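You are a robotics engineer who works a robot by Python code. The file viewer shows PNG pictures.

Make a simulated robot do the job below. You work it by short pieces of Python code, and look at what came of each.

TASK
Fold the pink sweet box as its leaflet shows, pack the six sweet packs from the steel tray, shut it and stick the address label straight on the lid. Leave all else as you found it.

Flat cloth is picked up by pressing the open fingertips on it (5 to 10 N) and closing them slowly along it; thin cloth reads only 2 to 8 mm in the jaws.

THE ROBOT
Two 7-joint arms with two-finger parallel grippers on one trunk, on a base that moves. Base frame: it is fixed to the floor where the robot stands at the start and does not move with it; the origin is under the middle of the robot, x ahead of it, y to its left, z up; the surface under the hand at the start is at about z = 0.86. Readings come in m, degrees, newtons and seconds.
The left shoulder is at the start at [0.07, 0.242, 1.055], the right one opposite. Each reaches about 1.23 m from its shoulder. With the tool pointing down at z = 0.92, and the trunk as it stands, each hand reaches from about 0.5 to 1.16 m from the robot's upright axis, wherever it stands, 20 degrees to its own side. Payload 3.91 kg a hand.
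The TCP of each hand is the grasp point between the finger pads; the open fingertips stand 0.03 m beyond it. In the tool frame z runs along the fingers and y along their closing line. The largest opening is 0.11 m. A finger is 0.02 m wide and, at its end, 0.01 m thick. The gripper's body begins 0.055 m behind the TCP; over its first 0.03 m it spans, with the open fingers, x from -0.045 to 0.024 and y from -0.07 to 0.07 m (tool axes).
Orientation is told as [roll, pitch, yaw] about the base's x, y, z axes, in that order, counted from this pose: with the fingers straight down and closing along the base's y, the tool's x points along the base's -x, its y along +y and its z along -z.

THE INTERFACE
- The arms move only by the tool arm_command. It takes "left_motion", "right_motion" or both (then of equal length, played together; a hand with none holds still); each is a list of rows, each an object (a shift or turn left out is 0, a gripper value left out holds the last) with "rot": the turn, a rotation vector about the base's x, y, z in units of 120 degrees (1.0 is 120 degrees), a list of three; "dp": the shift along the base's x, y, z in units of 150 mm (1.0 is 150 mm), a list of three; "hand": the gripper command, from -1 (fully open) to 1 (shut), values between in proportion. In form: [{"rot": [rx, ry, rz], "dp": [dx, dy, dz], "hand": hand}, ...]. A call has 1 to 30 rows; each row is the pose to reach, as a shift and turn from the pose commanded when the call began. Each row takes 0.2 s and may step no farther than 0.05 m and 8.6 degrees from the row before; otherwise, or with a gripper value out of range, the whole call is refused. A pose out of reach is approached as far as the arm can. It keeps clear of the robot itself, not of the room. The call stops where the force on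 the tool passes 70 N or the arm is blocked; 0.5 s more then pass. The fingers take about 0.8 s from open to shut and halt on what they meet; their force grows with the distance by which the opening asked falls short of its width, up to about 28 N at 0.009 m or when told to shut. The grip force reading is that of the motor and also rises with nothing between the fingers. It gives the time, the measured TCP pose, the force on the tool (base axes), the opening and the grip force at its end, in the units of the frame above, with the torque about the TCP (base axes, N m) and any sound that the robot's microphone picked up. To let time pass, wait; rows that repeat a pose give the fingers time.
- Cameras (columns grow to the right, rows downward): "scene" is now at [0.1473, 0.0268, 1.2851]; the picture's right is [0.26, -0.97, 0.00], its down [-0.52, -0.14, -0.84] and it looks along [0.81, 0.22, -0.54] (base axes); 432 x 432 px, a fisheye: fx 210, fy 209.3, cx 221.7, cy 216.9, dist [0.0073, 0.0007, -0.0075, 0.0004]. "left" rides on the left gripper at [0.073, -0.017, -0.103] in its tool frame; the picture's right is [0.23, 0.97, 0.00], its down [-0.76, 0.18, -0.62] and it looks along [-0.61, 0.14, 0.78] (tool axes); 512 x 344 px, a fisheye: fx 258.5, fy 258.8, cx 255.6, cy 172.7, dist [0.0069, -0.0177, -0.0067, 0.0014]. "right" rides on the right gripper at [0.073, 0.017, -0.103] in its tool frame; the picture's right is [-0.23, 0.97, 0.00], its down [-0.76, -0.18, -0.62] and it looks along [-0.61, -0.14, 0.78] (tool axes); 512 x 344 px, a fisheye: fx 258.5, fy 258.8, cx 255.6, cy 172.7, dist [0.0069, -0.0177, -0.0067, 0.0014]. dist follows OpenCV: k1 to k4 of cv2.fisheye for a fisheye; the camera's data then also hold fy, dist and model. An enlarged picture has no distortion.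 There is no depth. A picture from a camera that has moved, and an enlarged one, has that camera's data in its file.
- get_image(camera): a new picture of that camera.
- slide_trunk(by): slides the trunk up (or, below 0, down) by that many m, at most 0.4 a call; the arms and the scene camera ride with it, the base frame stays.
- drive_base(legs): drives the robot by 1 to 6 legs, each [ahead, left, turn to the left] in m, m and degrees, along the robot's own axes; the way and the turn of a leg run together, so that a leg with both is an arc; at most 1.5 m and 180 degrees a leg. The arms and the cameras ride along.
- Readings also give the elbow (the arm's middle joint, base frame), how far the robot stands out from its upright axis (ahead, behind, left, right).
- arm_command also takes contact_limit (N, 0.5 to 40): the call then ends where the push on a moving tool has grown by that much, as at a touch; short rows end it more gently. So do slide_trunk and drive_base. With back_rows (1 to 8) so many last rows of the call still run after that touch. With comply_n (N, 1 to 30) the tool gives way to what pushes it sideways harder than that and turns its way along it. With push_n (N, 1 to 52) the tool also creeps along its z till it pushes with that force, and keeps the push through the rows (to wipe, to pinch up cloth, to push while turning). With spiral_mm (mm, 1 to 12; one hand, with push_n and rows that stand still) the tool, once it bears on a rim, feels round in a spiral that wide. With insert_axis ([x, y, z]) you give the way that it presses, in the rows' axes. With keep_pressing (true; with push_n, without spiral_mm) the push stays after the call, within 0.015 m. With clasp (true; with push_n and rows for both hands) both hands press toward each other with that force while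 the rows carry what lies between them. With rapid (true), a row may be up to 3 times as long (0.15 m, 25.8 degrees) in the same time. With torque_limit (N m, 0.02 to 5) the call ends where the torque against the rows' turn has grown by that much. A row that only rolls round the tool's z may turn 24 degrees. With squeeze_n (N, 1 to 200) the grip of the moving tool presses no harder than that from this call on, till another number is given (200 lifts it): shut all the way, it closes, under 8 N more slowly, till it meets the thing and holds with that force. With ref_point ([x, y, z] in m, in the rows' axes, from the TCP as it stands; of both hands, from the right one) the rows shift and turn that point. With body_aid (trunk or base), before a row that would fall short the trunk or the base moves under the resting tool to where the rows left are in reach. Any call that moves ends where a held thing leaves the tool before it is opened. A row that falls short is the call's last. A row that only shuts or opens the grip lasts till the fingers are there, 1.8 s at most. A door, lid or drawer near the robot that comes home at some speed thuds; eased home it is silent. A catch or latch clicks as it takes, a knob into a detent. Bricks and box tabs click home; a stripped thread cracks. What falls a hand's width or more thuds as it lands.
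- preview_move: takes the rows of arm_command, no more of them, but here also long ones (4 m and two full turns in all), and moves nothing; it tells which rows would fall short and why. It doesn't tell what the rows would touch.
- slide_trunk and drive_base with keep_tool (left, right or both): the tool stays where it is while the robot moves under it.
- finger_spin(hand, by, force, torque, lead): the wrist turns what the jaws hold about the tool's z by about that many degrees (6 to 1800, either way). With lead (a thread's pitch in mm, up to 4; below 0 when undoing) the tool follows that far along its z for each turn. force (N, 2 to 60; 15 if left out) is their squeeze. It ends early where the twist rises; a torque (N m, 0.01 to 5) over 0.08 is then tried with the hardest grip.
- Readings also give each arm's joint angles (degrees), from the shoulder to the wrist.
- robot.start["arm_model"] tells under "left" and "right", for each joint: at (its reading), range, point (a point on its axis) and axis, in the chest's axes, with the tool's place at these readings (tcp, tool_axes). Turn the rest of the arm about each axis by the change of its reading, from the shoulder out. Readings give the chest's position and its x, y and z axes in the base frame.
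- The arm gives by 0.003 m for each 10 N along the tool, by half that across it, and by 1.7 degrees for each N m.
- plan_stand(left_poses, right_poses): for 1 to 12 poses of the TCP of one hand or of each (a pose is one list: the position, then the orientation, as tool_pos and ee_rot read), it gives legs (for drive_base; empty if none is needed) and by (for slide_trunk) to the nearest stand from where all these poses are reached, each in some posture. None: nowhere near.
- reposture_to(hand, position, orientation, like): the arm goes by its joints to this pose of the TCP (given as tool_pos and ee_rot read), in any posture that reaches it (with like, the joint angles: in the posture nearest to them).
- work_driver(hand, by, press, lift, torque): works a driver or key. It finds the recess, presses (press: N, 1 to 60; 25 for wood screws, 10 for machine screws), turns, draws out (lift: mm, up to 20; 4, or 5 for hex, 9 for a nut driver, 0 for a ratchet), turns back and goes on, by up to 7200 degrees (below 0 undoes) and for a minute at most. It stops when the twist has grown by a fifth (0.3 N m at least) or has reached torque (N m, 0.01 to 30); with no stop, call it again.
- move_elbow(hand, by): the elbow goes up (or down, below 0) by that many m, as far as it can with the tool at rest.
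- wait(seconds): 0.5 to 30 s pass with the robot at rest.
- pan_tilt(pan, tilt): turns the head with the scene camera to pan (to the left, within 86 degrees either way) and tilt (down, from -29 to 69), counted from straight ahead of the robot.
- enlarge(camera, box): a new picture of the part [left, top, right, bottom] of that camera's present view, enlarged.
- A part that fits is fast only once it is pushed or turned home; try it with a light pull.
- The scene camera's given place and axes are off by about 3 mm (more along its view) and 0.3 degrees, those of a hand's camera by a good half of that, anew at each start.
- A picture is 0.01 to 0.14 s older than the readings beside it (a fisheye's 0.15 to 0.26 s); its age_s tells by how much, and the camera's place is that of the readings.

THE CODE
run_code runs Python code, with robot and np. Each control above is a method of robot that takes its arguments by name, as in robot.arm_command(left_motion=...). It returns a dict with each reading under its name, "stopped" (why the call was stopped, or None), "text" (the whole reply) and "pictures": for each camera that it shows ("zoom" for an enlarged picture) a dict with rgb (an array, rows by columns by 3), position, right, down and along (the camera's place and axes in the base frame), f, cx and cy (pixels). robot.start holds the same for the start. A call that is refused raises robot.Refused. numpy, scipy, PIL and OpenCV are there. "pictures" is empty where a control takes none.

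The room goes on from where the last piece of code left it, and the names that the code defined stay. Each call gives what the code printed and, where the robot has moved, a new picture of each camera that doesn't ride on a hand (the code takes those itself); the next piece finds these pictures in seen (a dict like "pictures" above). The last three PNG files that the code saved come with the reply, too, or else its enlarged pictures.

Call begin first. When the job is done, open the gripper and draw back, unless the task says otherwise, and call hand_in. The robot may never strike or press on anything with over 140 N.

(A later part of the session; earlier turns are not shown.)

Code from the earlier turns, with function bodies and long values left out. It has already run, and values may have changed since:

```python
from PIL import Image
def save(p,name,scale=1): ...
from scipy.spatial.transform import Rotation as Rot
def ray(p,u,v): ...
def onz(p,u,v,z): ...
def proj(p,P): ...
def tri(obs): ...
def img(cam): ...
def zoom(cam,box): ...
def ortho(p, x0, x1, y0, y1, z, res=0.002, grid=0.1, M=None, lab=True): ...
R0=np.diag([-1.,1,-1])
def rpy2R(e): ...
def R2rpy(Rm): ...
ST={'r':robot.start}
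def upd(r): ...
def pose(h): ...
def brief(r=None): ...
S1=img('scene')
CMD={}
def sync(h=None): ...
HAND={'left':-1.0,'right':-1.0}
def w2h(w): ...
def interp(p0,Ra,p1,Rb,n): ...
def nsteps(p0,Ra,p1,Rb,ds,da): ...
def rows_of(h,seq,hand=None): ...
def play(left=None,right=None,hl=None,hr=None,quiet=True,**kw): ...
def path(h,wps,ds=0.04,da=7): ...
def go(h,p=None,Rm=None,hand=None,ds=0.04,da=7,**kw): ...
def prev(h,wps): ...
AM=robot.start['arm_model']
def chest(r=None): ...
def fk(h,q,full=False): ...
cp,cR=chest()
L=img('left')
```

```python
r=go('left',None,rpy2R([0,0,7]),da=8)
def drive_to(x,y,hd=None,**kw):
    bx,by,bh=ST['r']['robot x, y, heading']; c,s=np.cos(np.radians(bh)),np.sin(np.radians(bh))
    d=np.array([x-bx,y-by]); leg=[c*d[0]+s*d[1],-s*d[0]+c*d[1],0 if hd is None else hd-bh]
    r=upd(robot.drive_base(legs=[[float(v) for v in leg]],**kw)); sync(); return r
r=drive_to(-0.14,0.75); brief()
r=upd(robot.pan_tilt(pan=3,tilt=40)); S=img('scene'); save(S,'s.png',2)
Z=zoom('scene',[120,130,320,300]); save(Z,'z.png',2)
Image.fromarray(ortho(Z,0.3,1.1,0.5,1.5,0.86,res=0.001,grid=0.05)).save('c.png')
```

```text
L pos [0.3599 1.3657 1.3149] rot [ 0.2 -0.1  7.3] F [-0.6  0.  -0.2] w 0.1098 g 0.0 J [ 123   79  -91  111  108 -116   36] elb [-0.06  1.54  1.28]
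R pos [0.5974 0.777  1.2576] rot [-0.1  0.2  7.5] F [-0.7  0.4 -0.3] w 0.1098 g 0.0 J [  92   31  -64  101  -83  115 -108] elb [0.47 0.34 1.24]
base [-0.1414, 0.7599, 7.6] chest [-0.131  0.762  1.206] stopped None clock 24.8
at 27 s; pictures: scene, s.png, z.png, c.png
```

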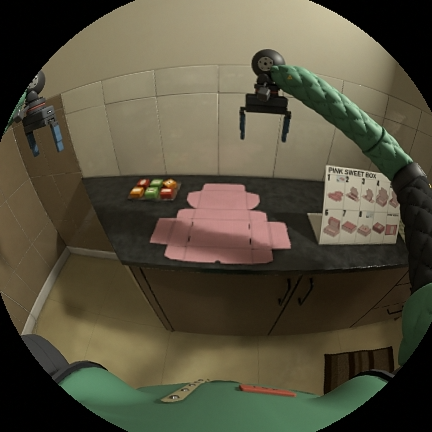

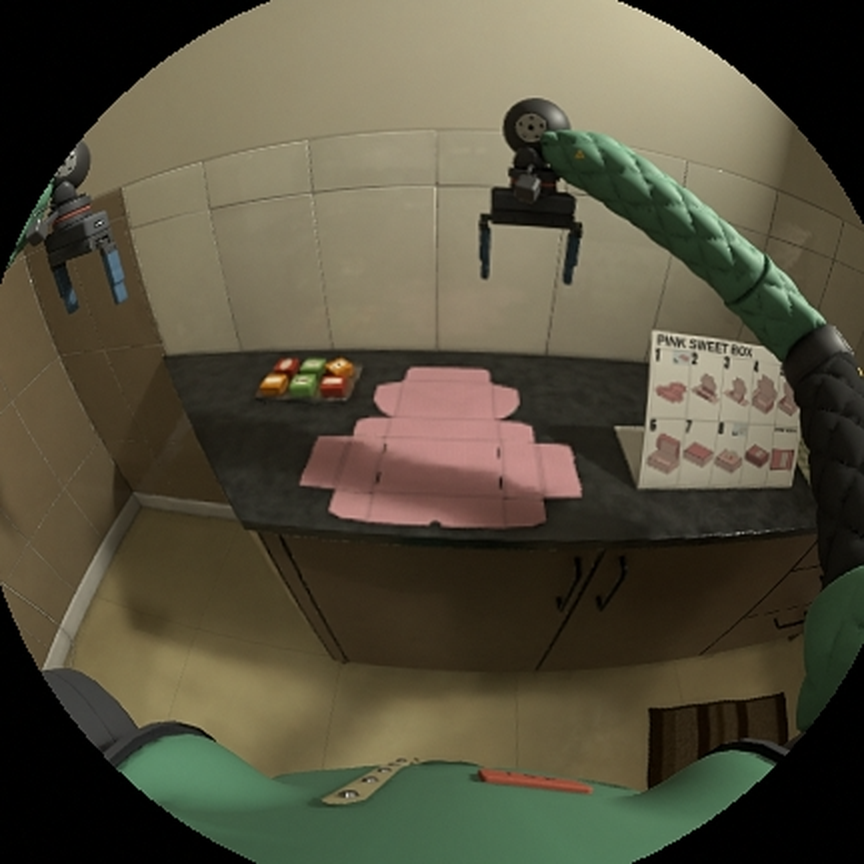

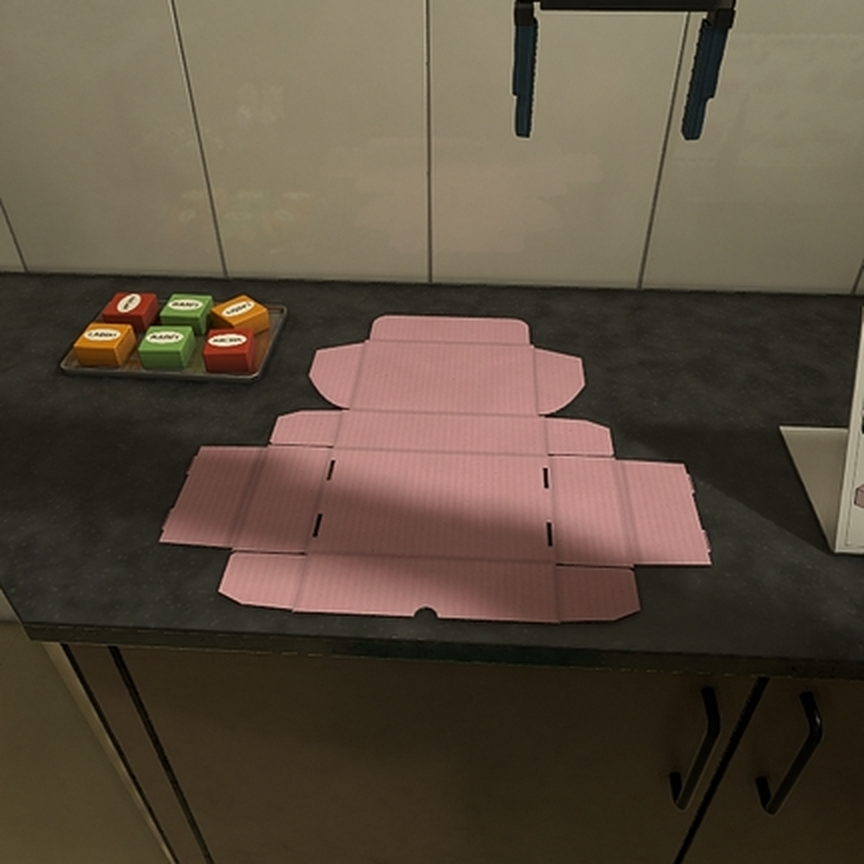

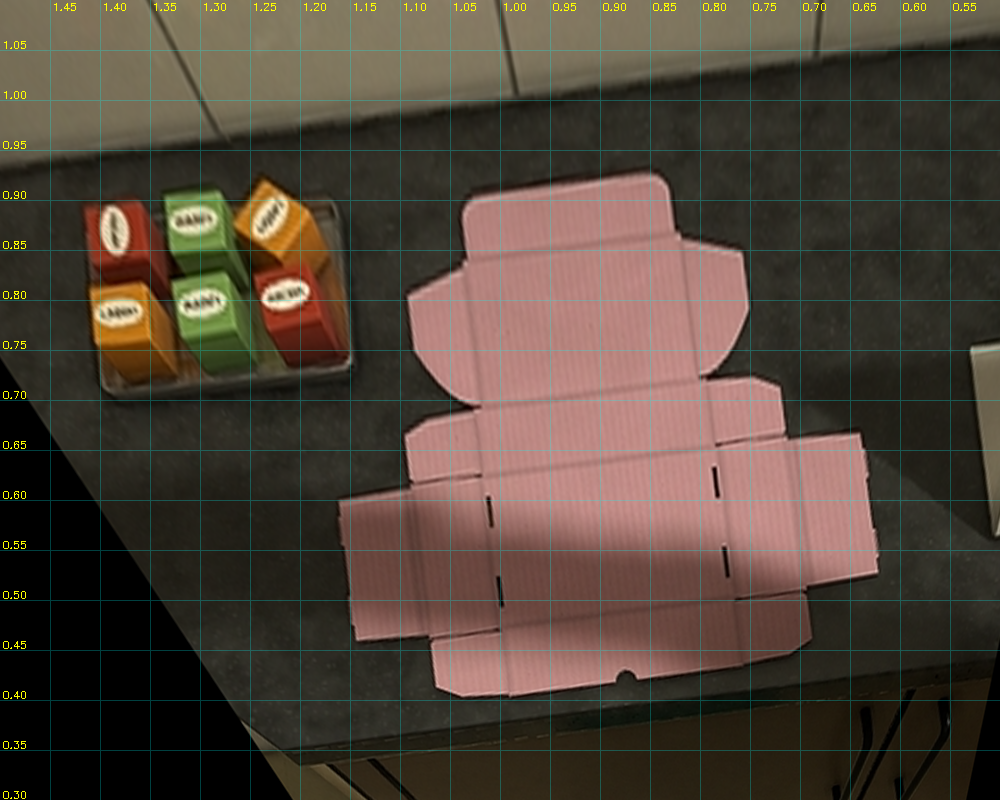

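```python
def mkW(x,y,yaw,z=0.0):
    M=np.eye(4); M[:3,:3]=Rot.from_euler('z',yaw,degrees=True).as_matrix(); M[:3,3]=[x,y,z]; return M
W=mkW(0.564,0.893,7.4,0.86)
def w2b(p,M=None):
    M=W if M is None else M; return np.asarray(p,float)@M[:3,:3].T+M[:3,3]
def b2w(p,M=None):
    M=W if M is None else M; return (np.asarray(p,float)-M[:3,3])@M[:3,:3]
def WR(roll=0,pitch=0,yaw=0): return W[:3,:3]@rpy2R([roll,pitch,yaw])
print(prev('right',[(w2b([0.05,-0.05,0.2]),WR())]))
r=go('right',w2b([0.05,-0.05,0.2]),WR()); brief()
Ra=img('right'); save(Ra,'r.png',2)
ims=[]
for b in [[140,205,190,255],[180,225,230,275],[250,215,300,265],[230,175,280,225],[170,175,220,225],[215,225,280,275]]:
    ims.append(zoom('scene',b)['rgb'])
Image.fromarray(np.vstack([np.hstack(ims[:3]),np.hstack(ims[3:])])).save('a.png')
```

```text
every row is in reach
L pos [0.3595 1.3674 1.3136] rot [0.1 0.  7.3] F [-0.1  0.1  0.4] w 0.1098 g 0.1 J [ 123   80  -92  112  107 -116   36] elb [-0.06  1.54  1.28]
R pos [0.6161 0.8535 1.0643] rot [-0.2  0.2  7.5] F [0.4 0.2 0.8] w 0.1098 g 0.0 J [  91   28  -87  100  -88   94 -108] elb [0.48 0.37 1.22]
base [-0.1414, 0.7595, 7.6] chest [-0.132  0.764  1.212] stopped None clock 30.3
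at 30 s; pictures: scene, r.png, a.png
```

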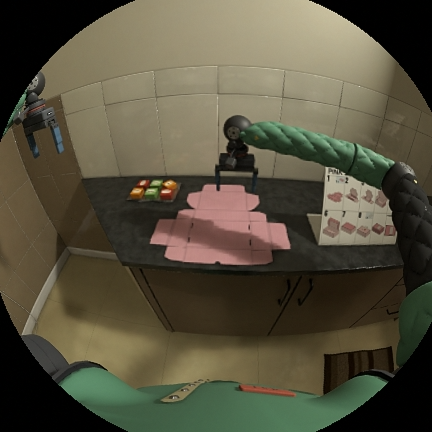

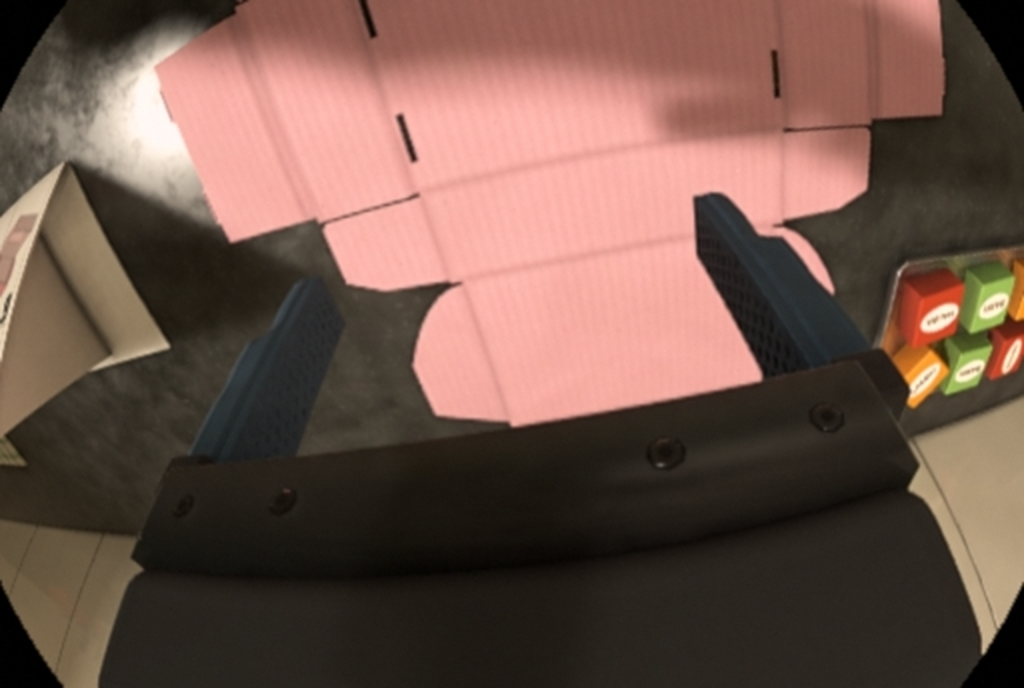

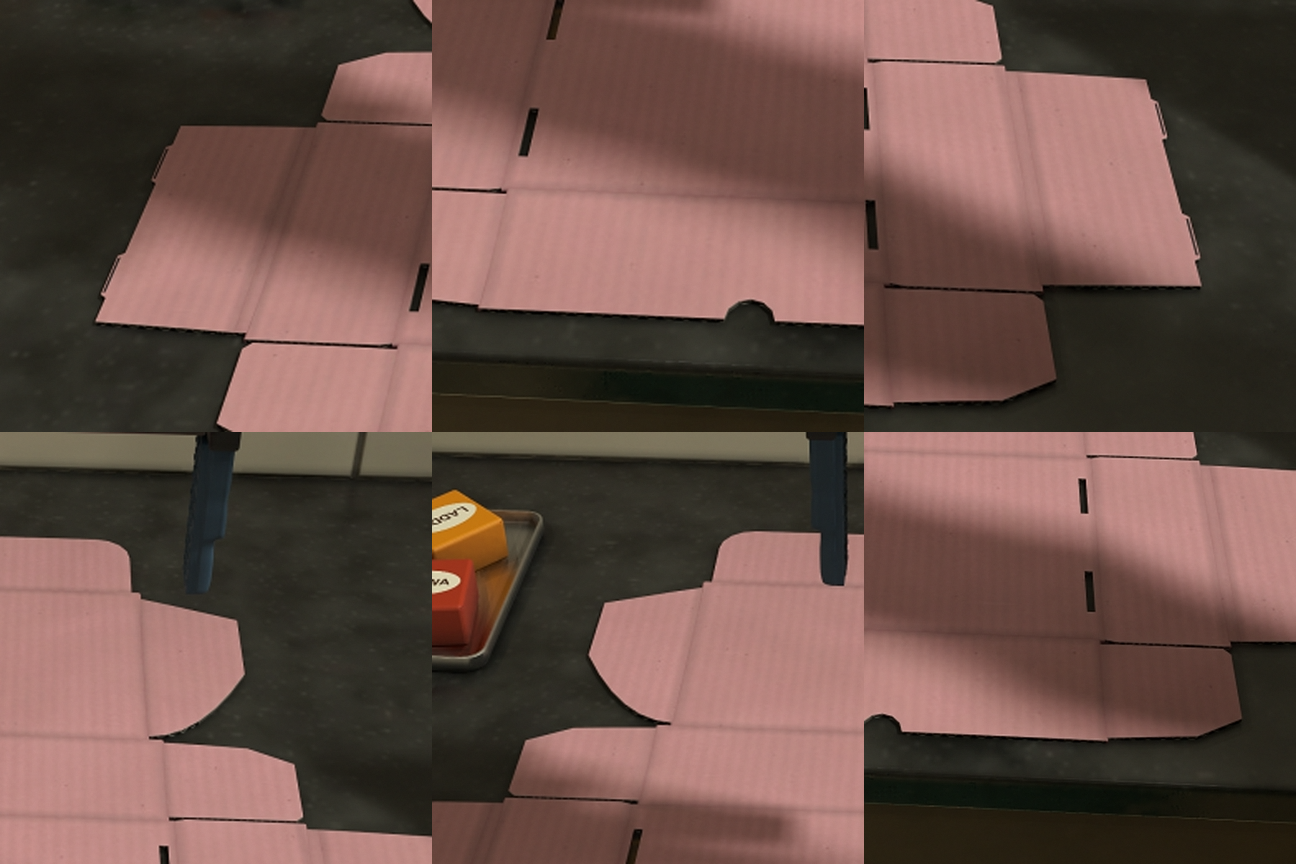

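```python
r=go('right',w2b([-0.04,-0.08,0.17]),WR(0,0,0)); brief()
Ra=img('right')
Z1=zoom('right',[100,0,340,240]); save(Z1,'z.png',2)
o=ortho(Z1,-0.17,0.17,-0.29,0.05,0.002,res=0.0004,grid=0.02,M=W); Image.fromarray(o).save('a.png')
o=ortho(Ra,-0.2,0.4,-0.35,0.35,0.002,res=0.0007,grid=0.05,M=W); Image.fromarray(o).save('b.png')
```

```text
L pos [0.3599 1.3673 1.3135] rot [0.1 0.  7.3] F [-0.4 -0.2  0.5] w 0.1098 g 0.0 J [ 123   80  -92  112  107 -116   36] elb [-0.06  1.54  1.28]
R pos [0.5333 0.8084 1.0308] rot [-0.2  0.2  7.5] F [ 0.7 -0.5 -0.3] w 0.1098 g 0.0 J [  89   35  -87  114  -90   92 -101] elb [0.46 0.31 1.21]
base [-0.1414, 0.7595, 7.6] chest [-0.132  0.762  1.211] stopped None clock 32.2
at 32 s; pictures: scene, z.png, a.png, b.png
```

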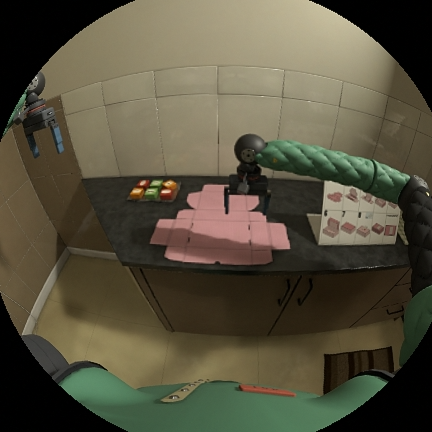

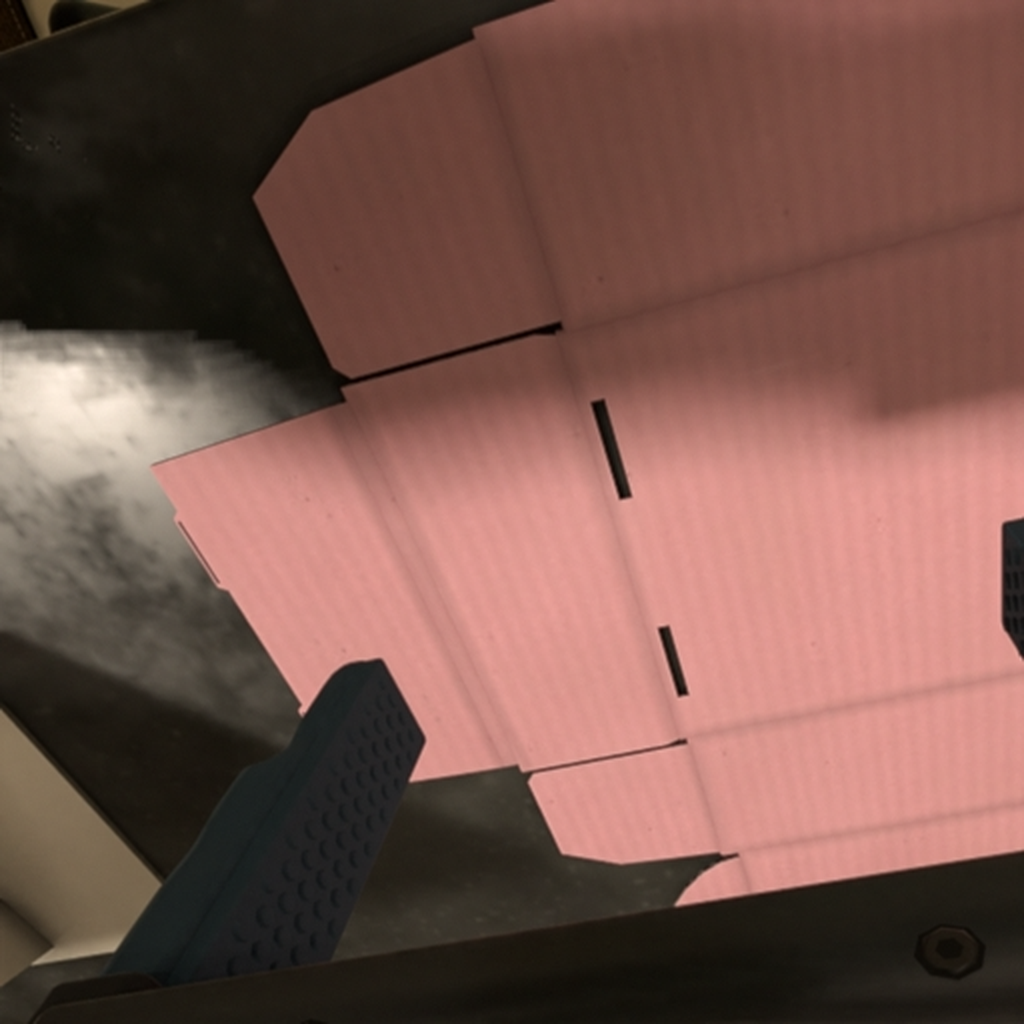

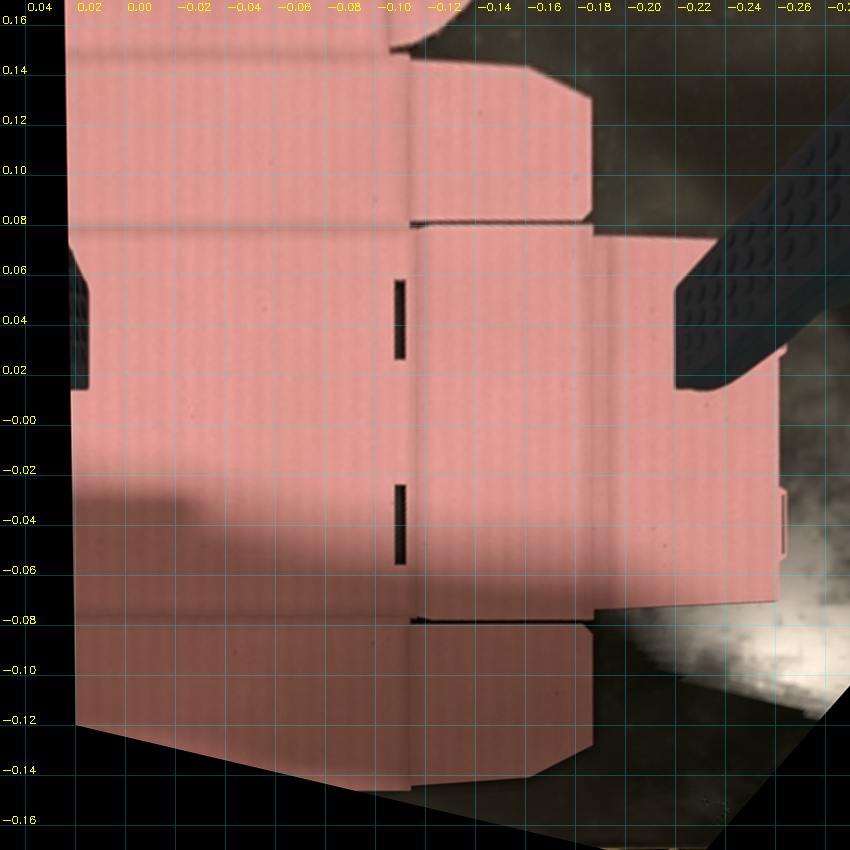

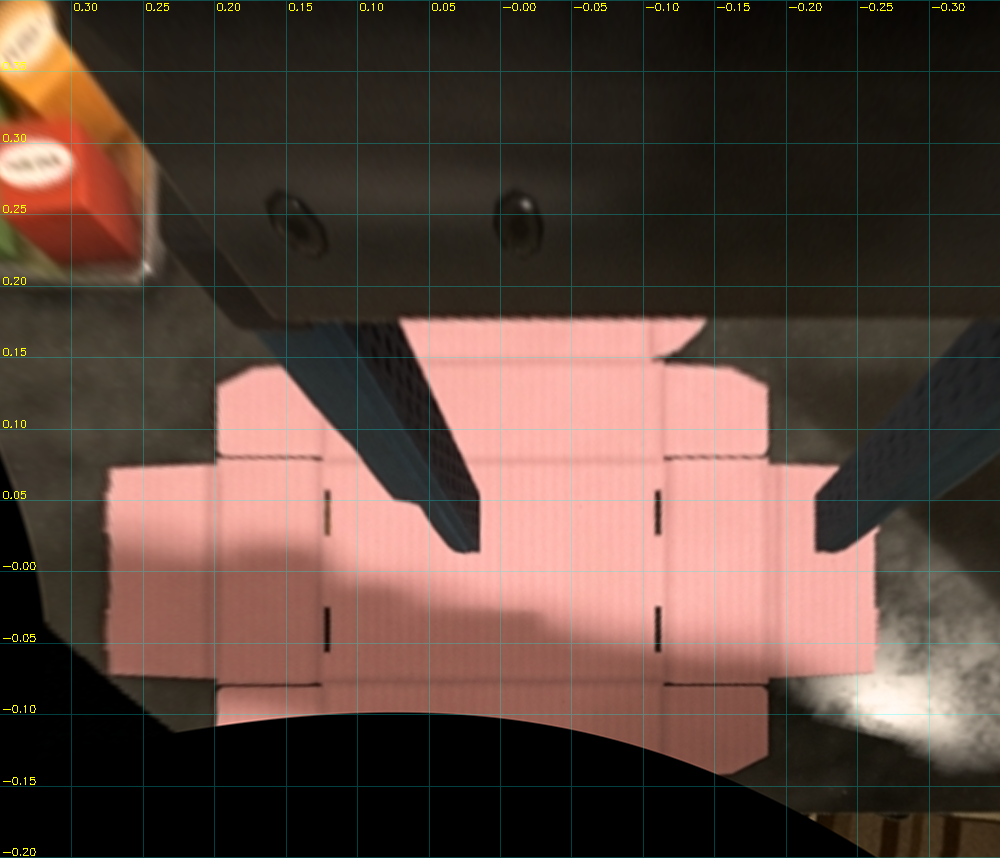

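```python
def grip(h,w=None,val=None,n=1,**kw):
    v=w2h(w) if w is not None else val
    HAND[h]=v
    return play(**{h:[CMD[h]]*n,'h'+h[0]:v},**kw)
def wp(h): return b2w(pose(h)[0])
def tip(h):
    p,Rm=pose(h); return b2w(p+Rm[:,2]*0.03)
def Fw(h,r=None): return np.array((r or ST['r'])[h+'_contact_force'])@W[:3,:3]
r=go('right',w2b([0.0,0,0.06]),WR(),hand=1.0)
r=go('right',w2b([0.0,0,0.02]),WR(),ds=0.002,contact_limit=3); print(tip('right'),Fw('right'))
r=upd(robot.wait(seconds=0.6)); print(tip('right'),Fw('right'))
Z=zoom('scene',[195,190,245,240]); save(Z,'z.png',2)
r=go('right',w2b([0.0,0,0.07]),WR())
r=go('right',w2b([0.0,-0.30,0.07]),WR())
r=go('right',w2b([0.0,-0.30,0.045]),WR())
r=go('right',w2b([0.0,-0.30,0.02]),WR(),ds=0.002,contact_limit=3); print(tip('right'),Fw('right'))
r=upd(robot.wait(seconds=0.6)); print(tip('right'),Fw('right'))
r=go('right',w2b([0.0,-0.30,0.07]),WR()); brief()
```

```text
STOPPED stopped in row 17 (right hand): the force on the tool changed by as much as was asked; the commanded pose now lies on the row's line, as far along as the tool got
[ 0.0008989  -0.00055206  0.00280046] [0.70704937 0.0090102  1.3       ]
[ 0.0008989  -0.00055206  0.00280046] [-0.5306049   0.57311294  1.6       ]
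STOPPED stopped in row 10 (right hand): the force on the tool changed by as much as was asked; the commanded pose now lies on the row's line, as far along as the tool got
[-0.00163134 -0.2994559  -0.00089954] [-1.00842008 -0.77658801  1.2       ]
[-0.00182194 -0.29781771  0.00090046] [ 0.0090102  -0.70704937  0.9       ]
L pos [0.3608 1.368  1.3129] rot [0.1 0.  7.3] F [-0.2 -0.5 -0.7] w 0.1098 g 0.0 J [ 126   79  -95  111  108 -116   35] elb [-0.06  1.54  1.28]
R pos [0.6021 0.5949 0.931 ] rot [ 0.3 -0.1  7.3] F [-0.4 -0.9 -0.2] w 0.0002 g 21.8 J [  84   55  -91  112  -96   85 -122] elb [0.35 0.15 1.17]
base [-0.1414, 0.7596, 7.6] chest [-0.132  0.76   1.201] stopped None clock 45.4
at 45 s; pictures: scene, z.png
```

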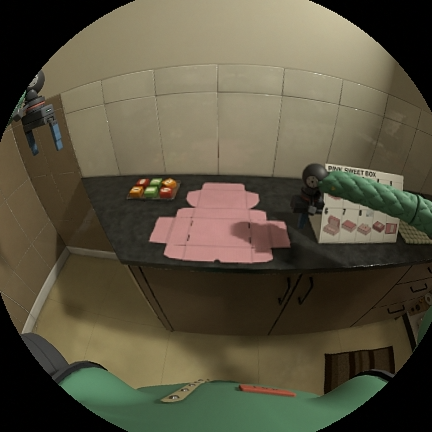

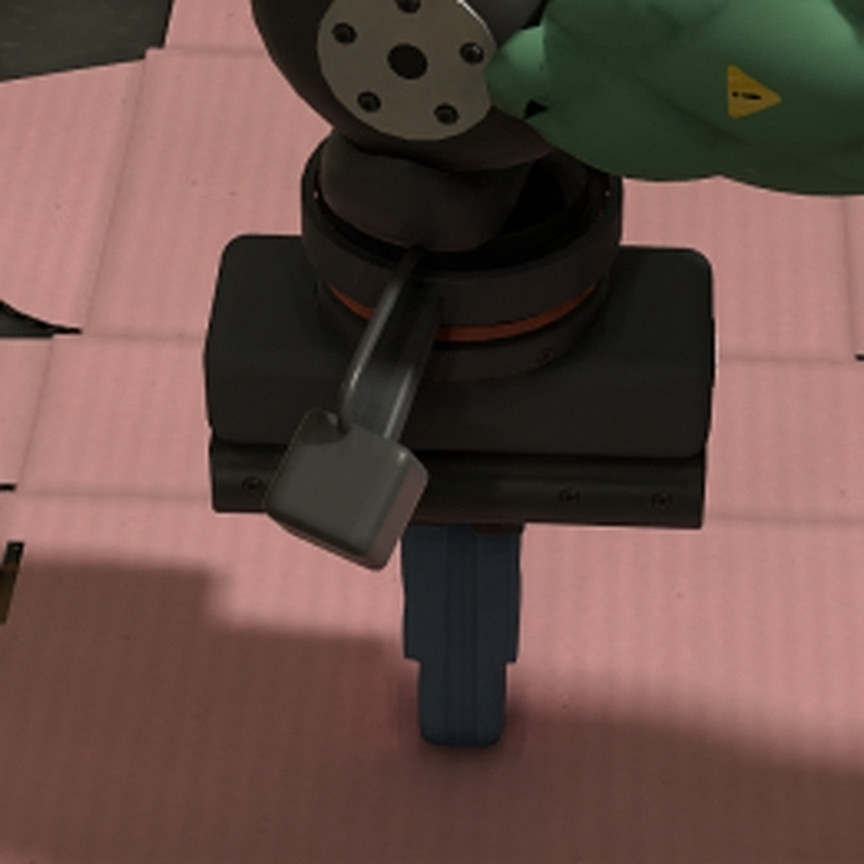

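```python
W=mkW(0.564,0.893,7.4,0.86)
W[:3,3]=w2b([0.001,0.0055,0])
r=go('right',w2b([-0.10,-0.2,0.12]),WR())
r=go('right',w2b([-0.165,-0.06,0.07]),WR())
print(prev('left',[(w2b([0.0,0.25,0.25]),WR(0,0,-45)),(w2b([0.0,0.07,0.10]),WR(0,0,-90))]))
r=play(left=path('left',[(w2b([0.0,0.25,0.25]),WR(0,0,-45)),(w2b([0.0,0.07,0.10]),WR(0,0,-90))]),hl=1.0); brief()
L=img('left'); save(L,'l.png',2)
S=img('scene'); uv=proj(S,w2b(tip('right'))); Z=zoom('scene',[uv[0]-20,uv[1]-28,uv[0]+20,uv[1]+12]); save(Z,'z.png',2)
uv=proj(L,w2b(tip('right'))); print(uv); Z=zoom('left',[uv[0]-30,uv[1]-30,uv[0]+30,uv[1]+30]); save(Z,'z2.png',2)
```

```text
every row is in reach
L pos [0.5583 0.9713 0.9566] rot [ -0.1   0.1 -82.6] F [1.2 0.1 0.1] w 0.0 g 14.6 J [  96   41 -103  111   91  -80  -20] elb [0.29 1.38 1.24]
R pos [0.4095 0.8168 0.9313] rot [0.4 0.  7.3] F [-0.1  0.3 -0.6] w 0.0002 g 21.3 J [ 83  34 -93 127 -99  88 -86] elb [0.45 0.32 1.15]
base [-0.1414, 0.7595, 7.6] chest [-0.129  0.76   1.205] stopped None clock 53.1
[ 74.62838985 201.75599704]
at 53 s; pictures: scene, l.png, z.png, z2.png
```

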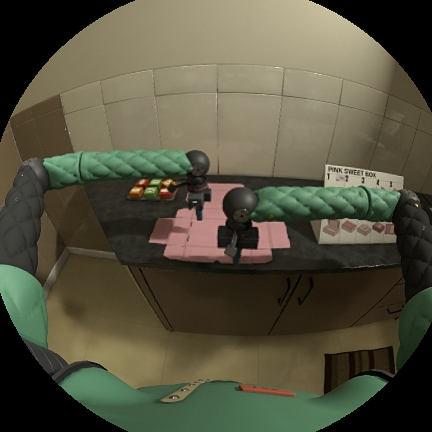

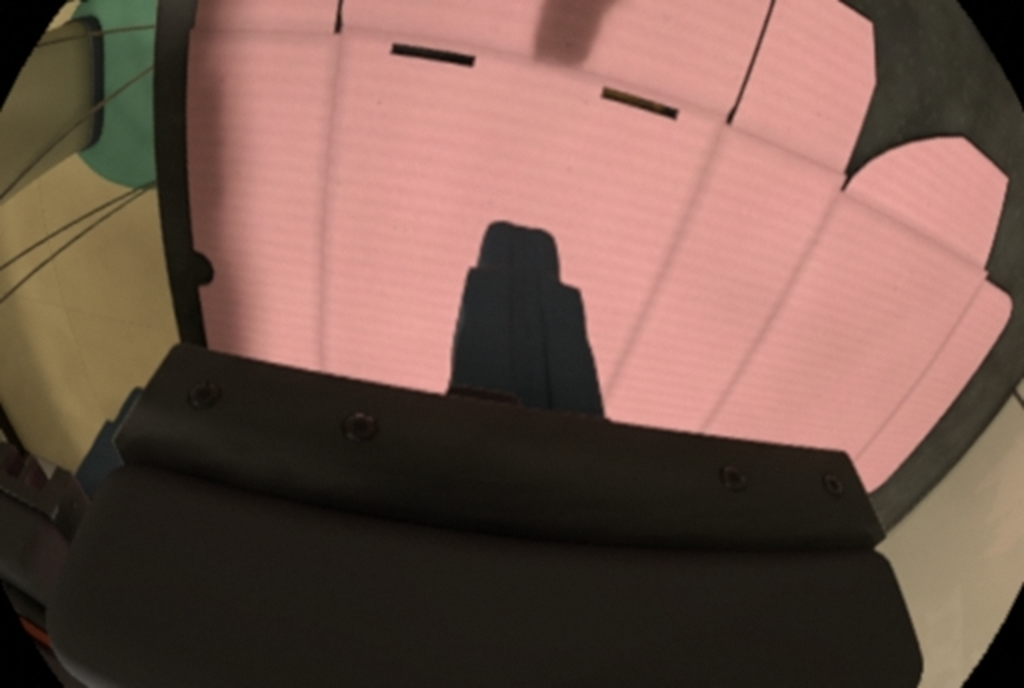

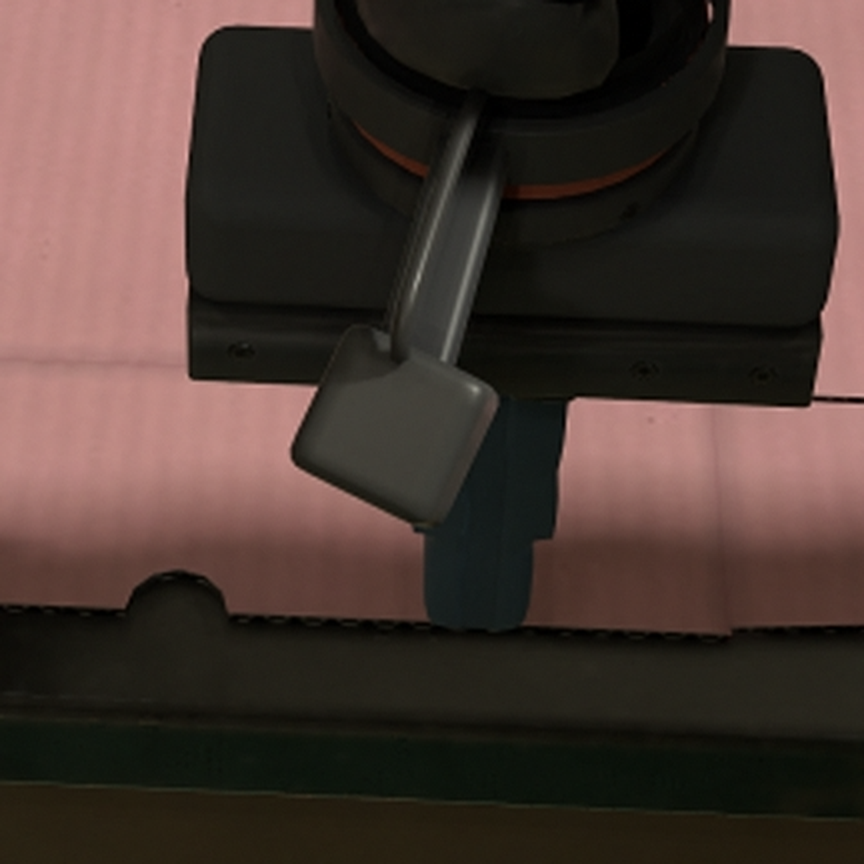

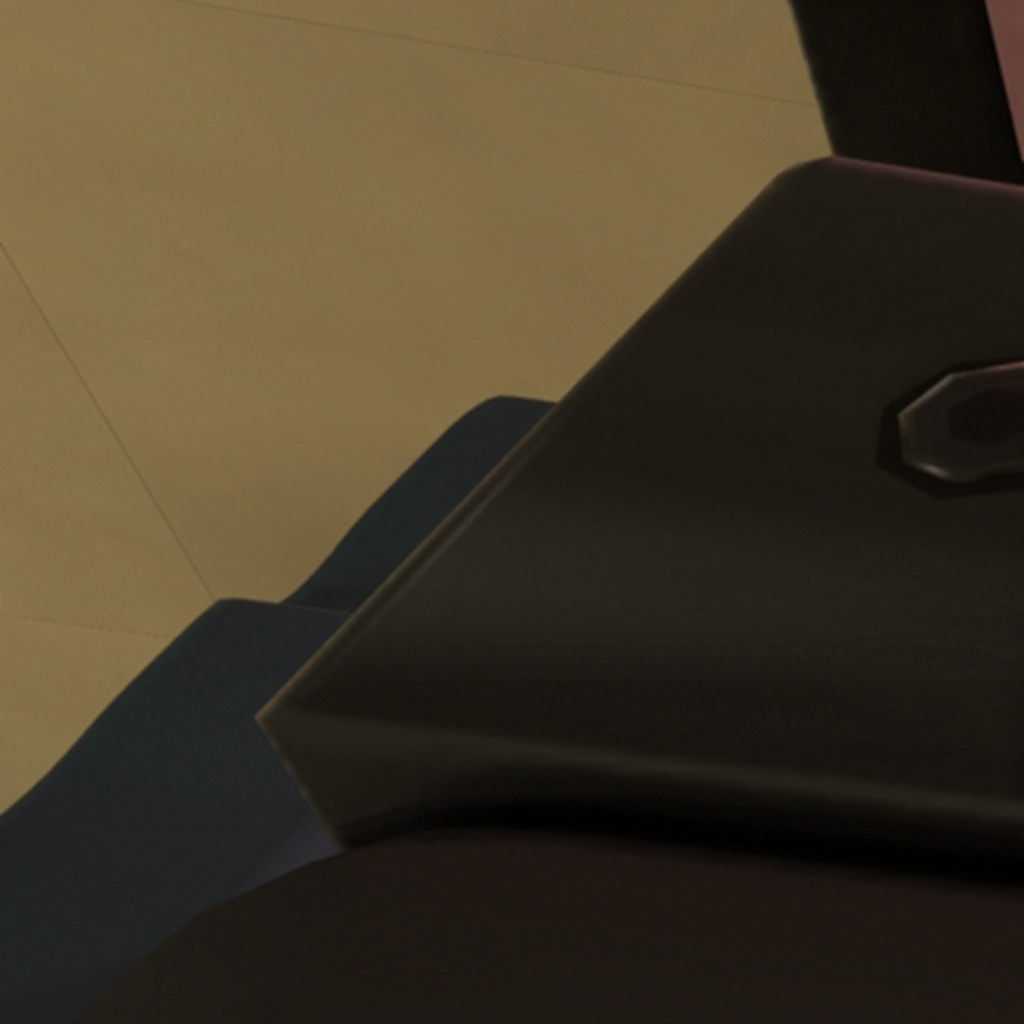

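```python
def goto(h,pw,Rm=None,hand=None,fix=True,**kw):
    # free-air move with one correction
    if np.linalg.norm(ST['r'][h+'_contact_force'])<2.5: sync(h)
    r=go(h,w2b(pw),Rm,hand=hand,**kw)
    if fix and not r['stopped']:
        tgt=CMD[h]; p,Rr=pose(h)
        if np.linalg.norm(p-tgt[0])>0.001 or np.degrees(Rot.from_matrix(Rr@tgt[1].T).magnitude())>0.5:
            sync(h); r=go(h,tgt[0],tgt[1])
    return r
def st(h=None):
    for k in ([h] if h else ['left','right']):
        p,Rm=pose(k)
        print(k[0].upper(),'tip',np.round(tip(k),4),'rpy',np.round(R2rpy(W[:3,:3].T@Rm),1),'F',np.round(Fw(k),1),'T',np.round(np.array(ST['r'][k+'_ft_torque'])@W[:3,:3],2),'w',ST['r'][k+'_width'])
def snd(r=None):
    r=r or ST['r']
    ex=[l for l in r['text'].split('\n') if not any(l.startswith(k) for k in r.keys())]
    so={k:r[k] for k in r if 'sound' in k or 'heard' in k}
    if ex or so: print('EXTRA',ex,so)
r=goto('left',[0.03,0.06,0.04],WR(0,0,-90),hand=w2h(0.06)); st()
r=go('left',w2b([0.03,0.06,0.02]),None,ds=0.002,contact_limit=3)
r=play(left=[CMD['left']]*5,push_n=20,keep_pressing=True); st(); snd()
r=goto('right',[-0.161,-0.05,0.038],WR()); st()
r=go('right',w2b([-0.161,-0.05,0.02]),None,ds=0.001,contact_limit=2); st()
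R=img('right'); save(R,'r.png',2)
```

```text
L tip [0.0301 0.0598 0.0113] rpy [ -0.3   0.  -90.1] F [0.7 1.1 0.6] T [0.   0.   0.02] w 0.0596
R tip [-0.1662 -0.0607  0.041 ] rpy [ 0.4  0.  -0.1] F [-0.2  0.2 -1.2] T [0.01 0.01 0.  ] w 0.0002
STOPPED stopped in row 6 (left hand): the force on the tool changed by as much as was asked; the commanded pose now lies on the row's line, as far along as the tool got
L tip [0.0315 0.0596 0.0024] rpy [ -0.1  -0.1 -90. ] F [-3.   1.4 19.9] T [ 0.06 -0.07 -0.02] w 0.0599
R tip [-0.1666 -0.0607  0.0409] rpy [ 0.4  0.  -0.1] F [ 0.8 -0.5  0.4] T [ 0.02 -0.01  0.03] w 0.0002
L tip [0.0315 0.0596 0.0024] rpy [ -0.1   0.  -90. ] F [-4.2  1.  20.2] T [ 0.05 -0.06 -0.03] w 0.0596
R tip [-0.1613 -0.0497  0.0081] rpy [ 0.2  0.  -0.1] F [ 0.6 -0.8  0.2] T [-0.02  0.    0.04] w 0.0002
STOPPED stopped in row 12 (right hand): the force on the tool changed by as much as was asked; the commanded pose now lies on the row's line, as far along as the tool got
L tip [0.0315 0.0596 0.0024] rpy [ -0.1   0.  -90. ] F [-3.5  1.8 21.2] T [ 0.04 -0.1  -0.02] w 0.0596
R tip [-0.1621 -0.0507 -0.0009] rpy [ 0.2  0.  -0.1] F [-0.3 -0.5  1. ] T [-0.06 -0.    0.01] w 0.0002
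at 62 s; pictures: scene, r.png
```

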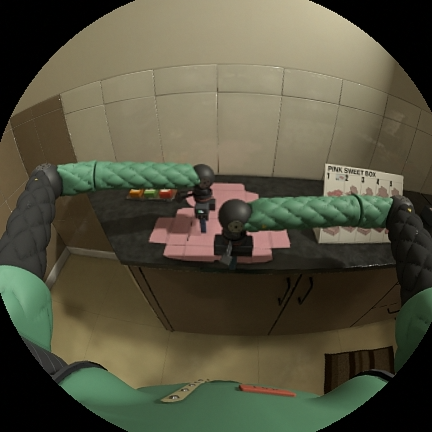

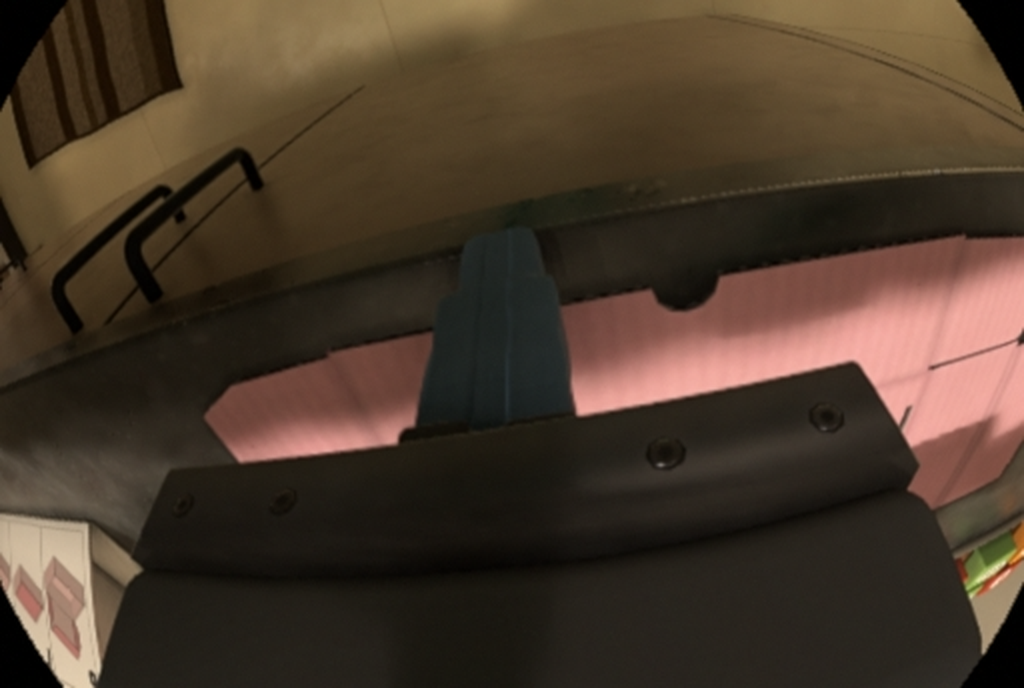

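```python
def rel(h,d,n=1,**kw):
    p,Rm=CMD[h]; d=W[:3,:3]@np.array(d,float)
    return play(**{h:[(p+d*(i+1)/n,Rm) for i in range(n)]},**kw)
def still(h,n=3):
    return play(**{h:[CMD[h]]*n})
for i in range(10):
    rel('right',[0.001,0,0]); still('right'); print(np.round(b2w(CMD['right'][0]),4),end=' '); st('right')
    if Fw('right')[0]<-4: break
st()
```

```text
[-0.1611 -0.0508  0.0291] R tip [-0.1598 -0.0514 -0.0002] rpy [ 0.2  0.  -0.1] F [0.7 0.4 0.4] T [-0.04 -0.   -0.02] w 0.0002
[-0.1601 -0.0508  0.0291] R tip [-1.586e-01 -5.160e-02 -1.000e-04] rpy [ 0.2  0.  -0.1] F [-0.2 -0.3  0. ] T [0.04 0.01 0.01] w 0.0002
[-0.1591 -0.0508  0.0291] R tip [-0.1575 -0.0507 -0.0005] rpy [ 0.2  0.  -0.1] F [0.4 0.6 0.2] T [ 0.06 -0.03  0.01] w 0.0002
[-0.1581 -0.0508  0.0291] R tip [-1.578e-01 -5.020e-02 -1.000e-04] rpy [ 0.2  0.  -0.1] F [ 0.8  0.3 -0.2] T [0.   0.01 0.  ] w 0.0002
[-0.1571 -0.0508  0.0291] R tip [-0.1567 -0.052   0.0006] rpy [ 0.2  0.  -0.1] F [-0.2  0.2  0.1] T [-0.02  0.01  0.01] w 0.0002
[-0.1561 -0.0508  0.0291] R tip [-0.1554 -0.0522  0.0011] rpy [ 0.2  0.  -0.1] F [1.  0.7 0.8] T [-0.02  0.01 -0.03] w 0.0002
[-0.1551 -0.0508  0.0291] R tip [-0.1543 -0.0522 -0.0003] rpy [ 0.2  0.  -0.1] F [ 0.1 -0.2  0. ] T [-0.02  0.    0.04] w 0.0002
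[-0.1541 -0.0508  0.0291] R tip [-0.1523 -0.0509  0.0007] rpy [ 0.2  0.1 -0.1] F [-0.8 -0.2  1.6] T [ 0.03 -0.01 -0.01] w 0.0002
[-0.1531 -0.0508  0.0291] R tip [-0.152  -0.0507  0.0006] rpy [ 0.2  0.2 -0.1] F [-4.1 -0.7  0.1] T [-0.02  0.14  0.  ] w 0.0002
L tip [0.0316 0.0596 0.0024] rpy [ -0.1   0.  -90. ] F [-2.6  0.3 19.5] T [ 0.   -0.06 -0.03] w 0.0596
R tip [-0.152  -0.0507  0.0006] rpy [ 0.2  0.2 -0.1] F [-4.1 -0.7  0.1] T [-0.02  0.14  0.  ] w 0.0002
at 73 s; pictures: scene
```

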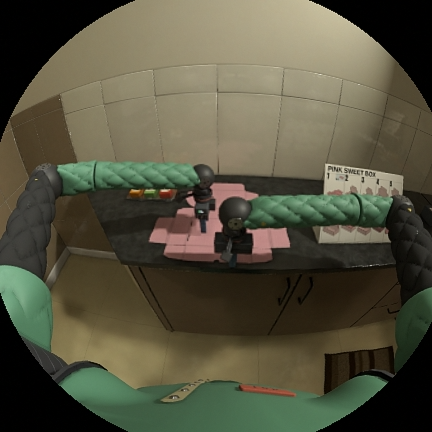

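```python
p0=b2w(CMD['right'][0]); Lw=0.069
def arcpt(a,extra=0): 
    a=np.radians(a); return p0+np.array([Lw*(1-np.cos(a))+extra,0,Lw*np.sin(a)])
for a in [2,4,6,9,12,15]:
    play(right=[(w2b(arcpt(a,0.0005)),CMD['right'][1])]*3); print(a,end=' '); st('right')
R=img('right'); save(R,'r.png',2)
Z=zoom('scene',[170,215,280,285]); save(Z,'z.png',2)
```

```text
2 R tip [-0.1523 -0.0507  0.0025] rpy [ 0.2  0.3 -0.1] F [-5.  -0.6 -0.7] T [-0.02  0.14  0.  ] w 0.0002
4 R tip [-0.1514 -0.0514  0.0051] rpy [ 0.3  0.  -0.1] F [-0.2 -0.1 -0.3] T [0.   0.   0.02] w 0.0002
6 R tip [-0.1519 -0.051   0.008 ] rpy [ 0.3 -0.1 -0.1] F [-0.1  0.  -0.1] T [-0.01  0.    0.02] w 0.0002
9 R tip [-0.1503 -0.0498  0.0112] rpy [ 0.3 -0.1 -0.1] F [0.5 1.  0.1] T [-0.01  0.01  0.  ] w 0.0002
12 R tip [-0.1507 -0.0504  0.0149] rpy [ 0.3 -0.1 -0.1] F [ 0.5  0.5 -0.3] T [-0.   -0.02 -0.01] w 0.0002
15 R tip [-0.1504 -0.051   0.0181] rpy [ 0.3  0.  -0.1] F [ 0.   0.  -0.3] T [0.   0.01 0.01] w 0.0002
at 77 s; pictures: scene, r.png, z.png
```

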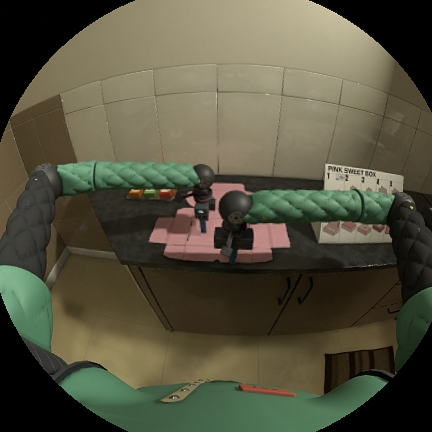

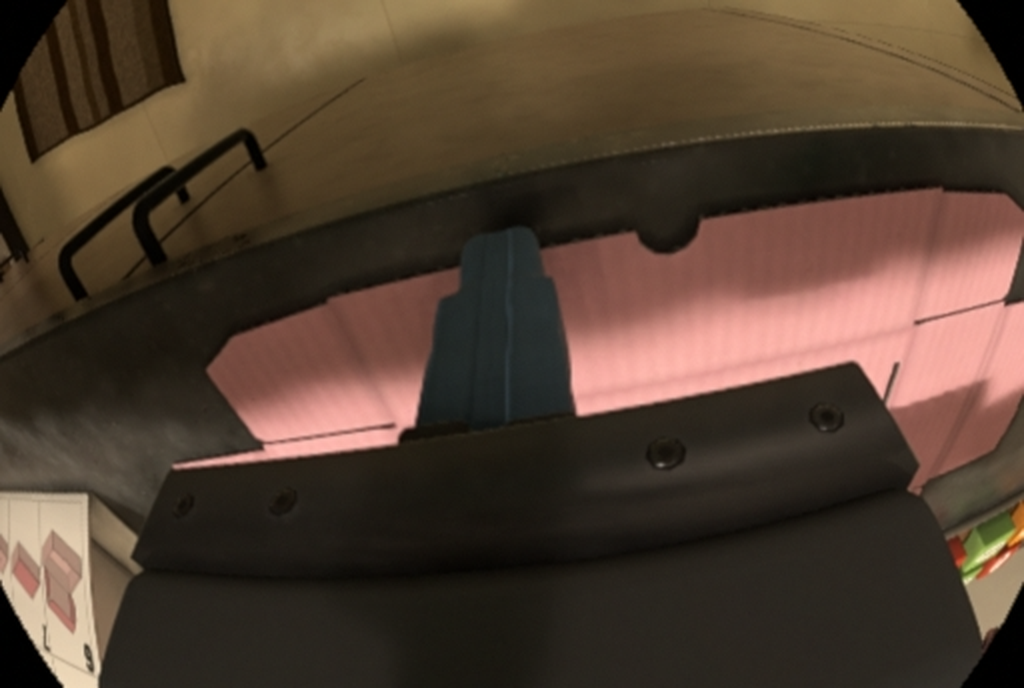

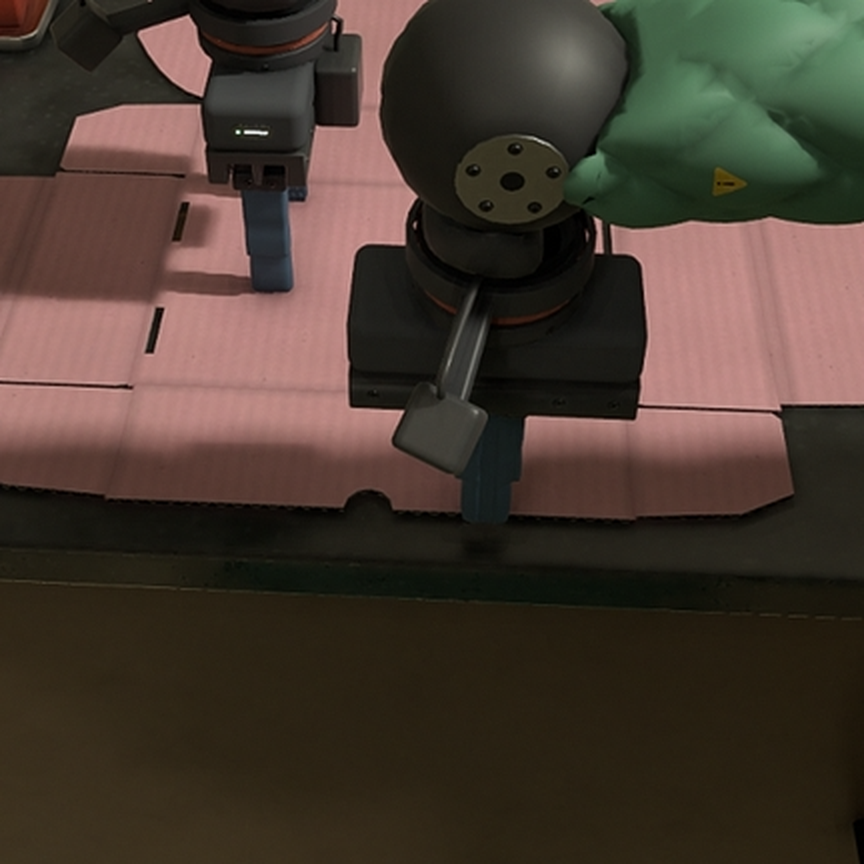

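```python
r=goto('right',[-0.20,-0.1,0.25],WR(),hand=w2h(0.04))
r=goto('right',[-0.22,-0.1,0.40],WR(0,0,0),hand=w2h(0.04)); brief()
S=img('scene'); uv=proj(S,w2b(tip('right'))); print(uv); Z1=zoom('scene',[uv[0]-25,uv[1]-38,uv[0]+25,uv[1]+12])
R=img('right'); uv=proj(R,w2b(tip('right'))); Z2=zoom('right',[uv[0]-70,uv[1]-40,uv[0]+70,uv[1]+100])
save(Z1,'z.png',2); save(Z2,'z2.png',2)
```

```text
L pos [0.5882 0.9617 0.8924] rot [  0.    0.  -82.5] F [-1.1  2.7 19.7] w 0.0596 g 0.6 J [  92   38 -105  105   88  -76  -22] elb [0.3  1.36 1.21]
R pos [0.3579 0.7703 1.2595] rot [-0.1 -0.2  7.3] F [ 0.4  0.2 -0.7] w 0.0401 g 0.0 J [107  37 -75 128 -64 101 -84] elb [0.42 0.29 1.34]
base [-0.1413, 0.7596, 7.6] chest [-0.132  0.758  1.201] stopped None clock 81.6
[260.87963663 175.18972993]
at 82 s; pictures: scene, z.png, z2.png
```

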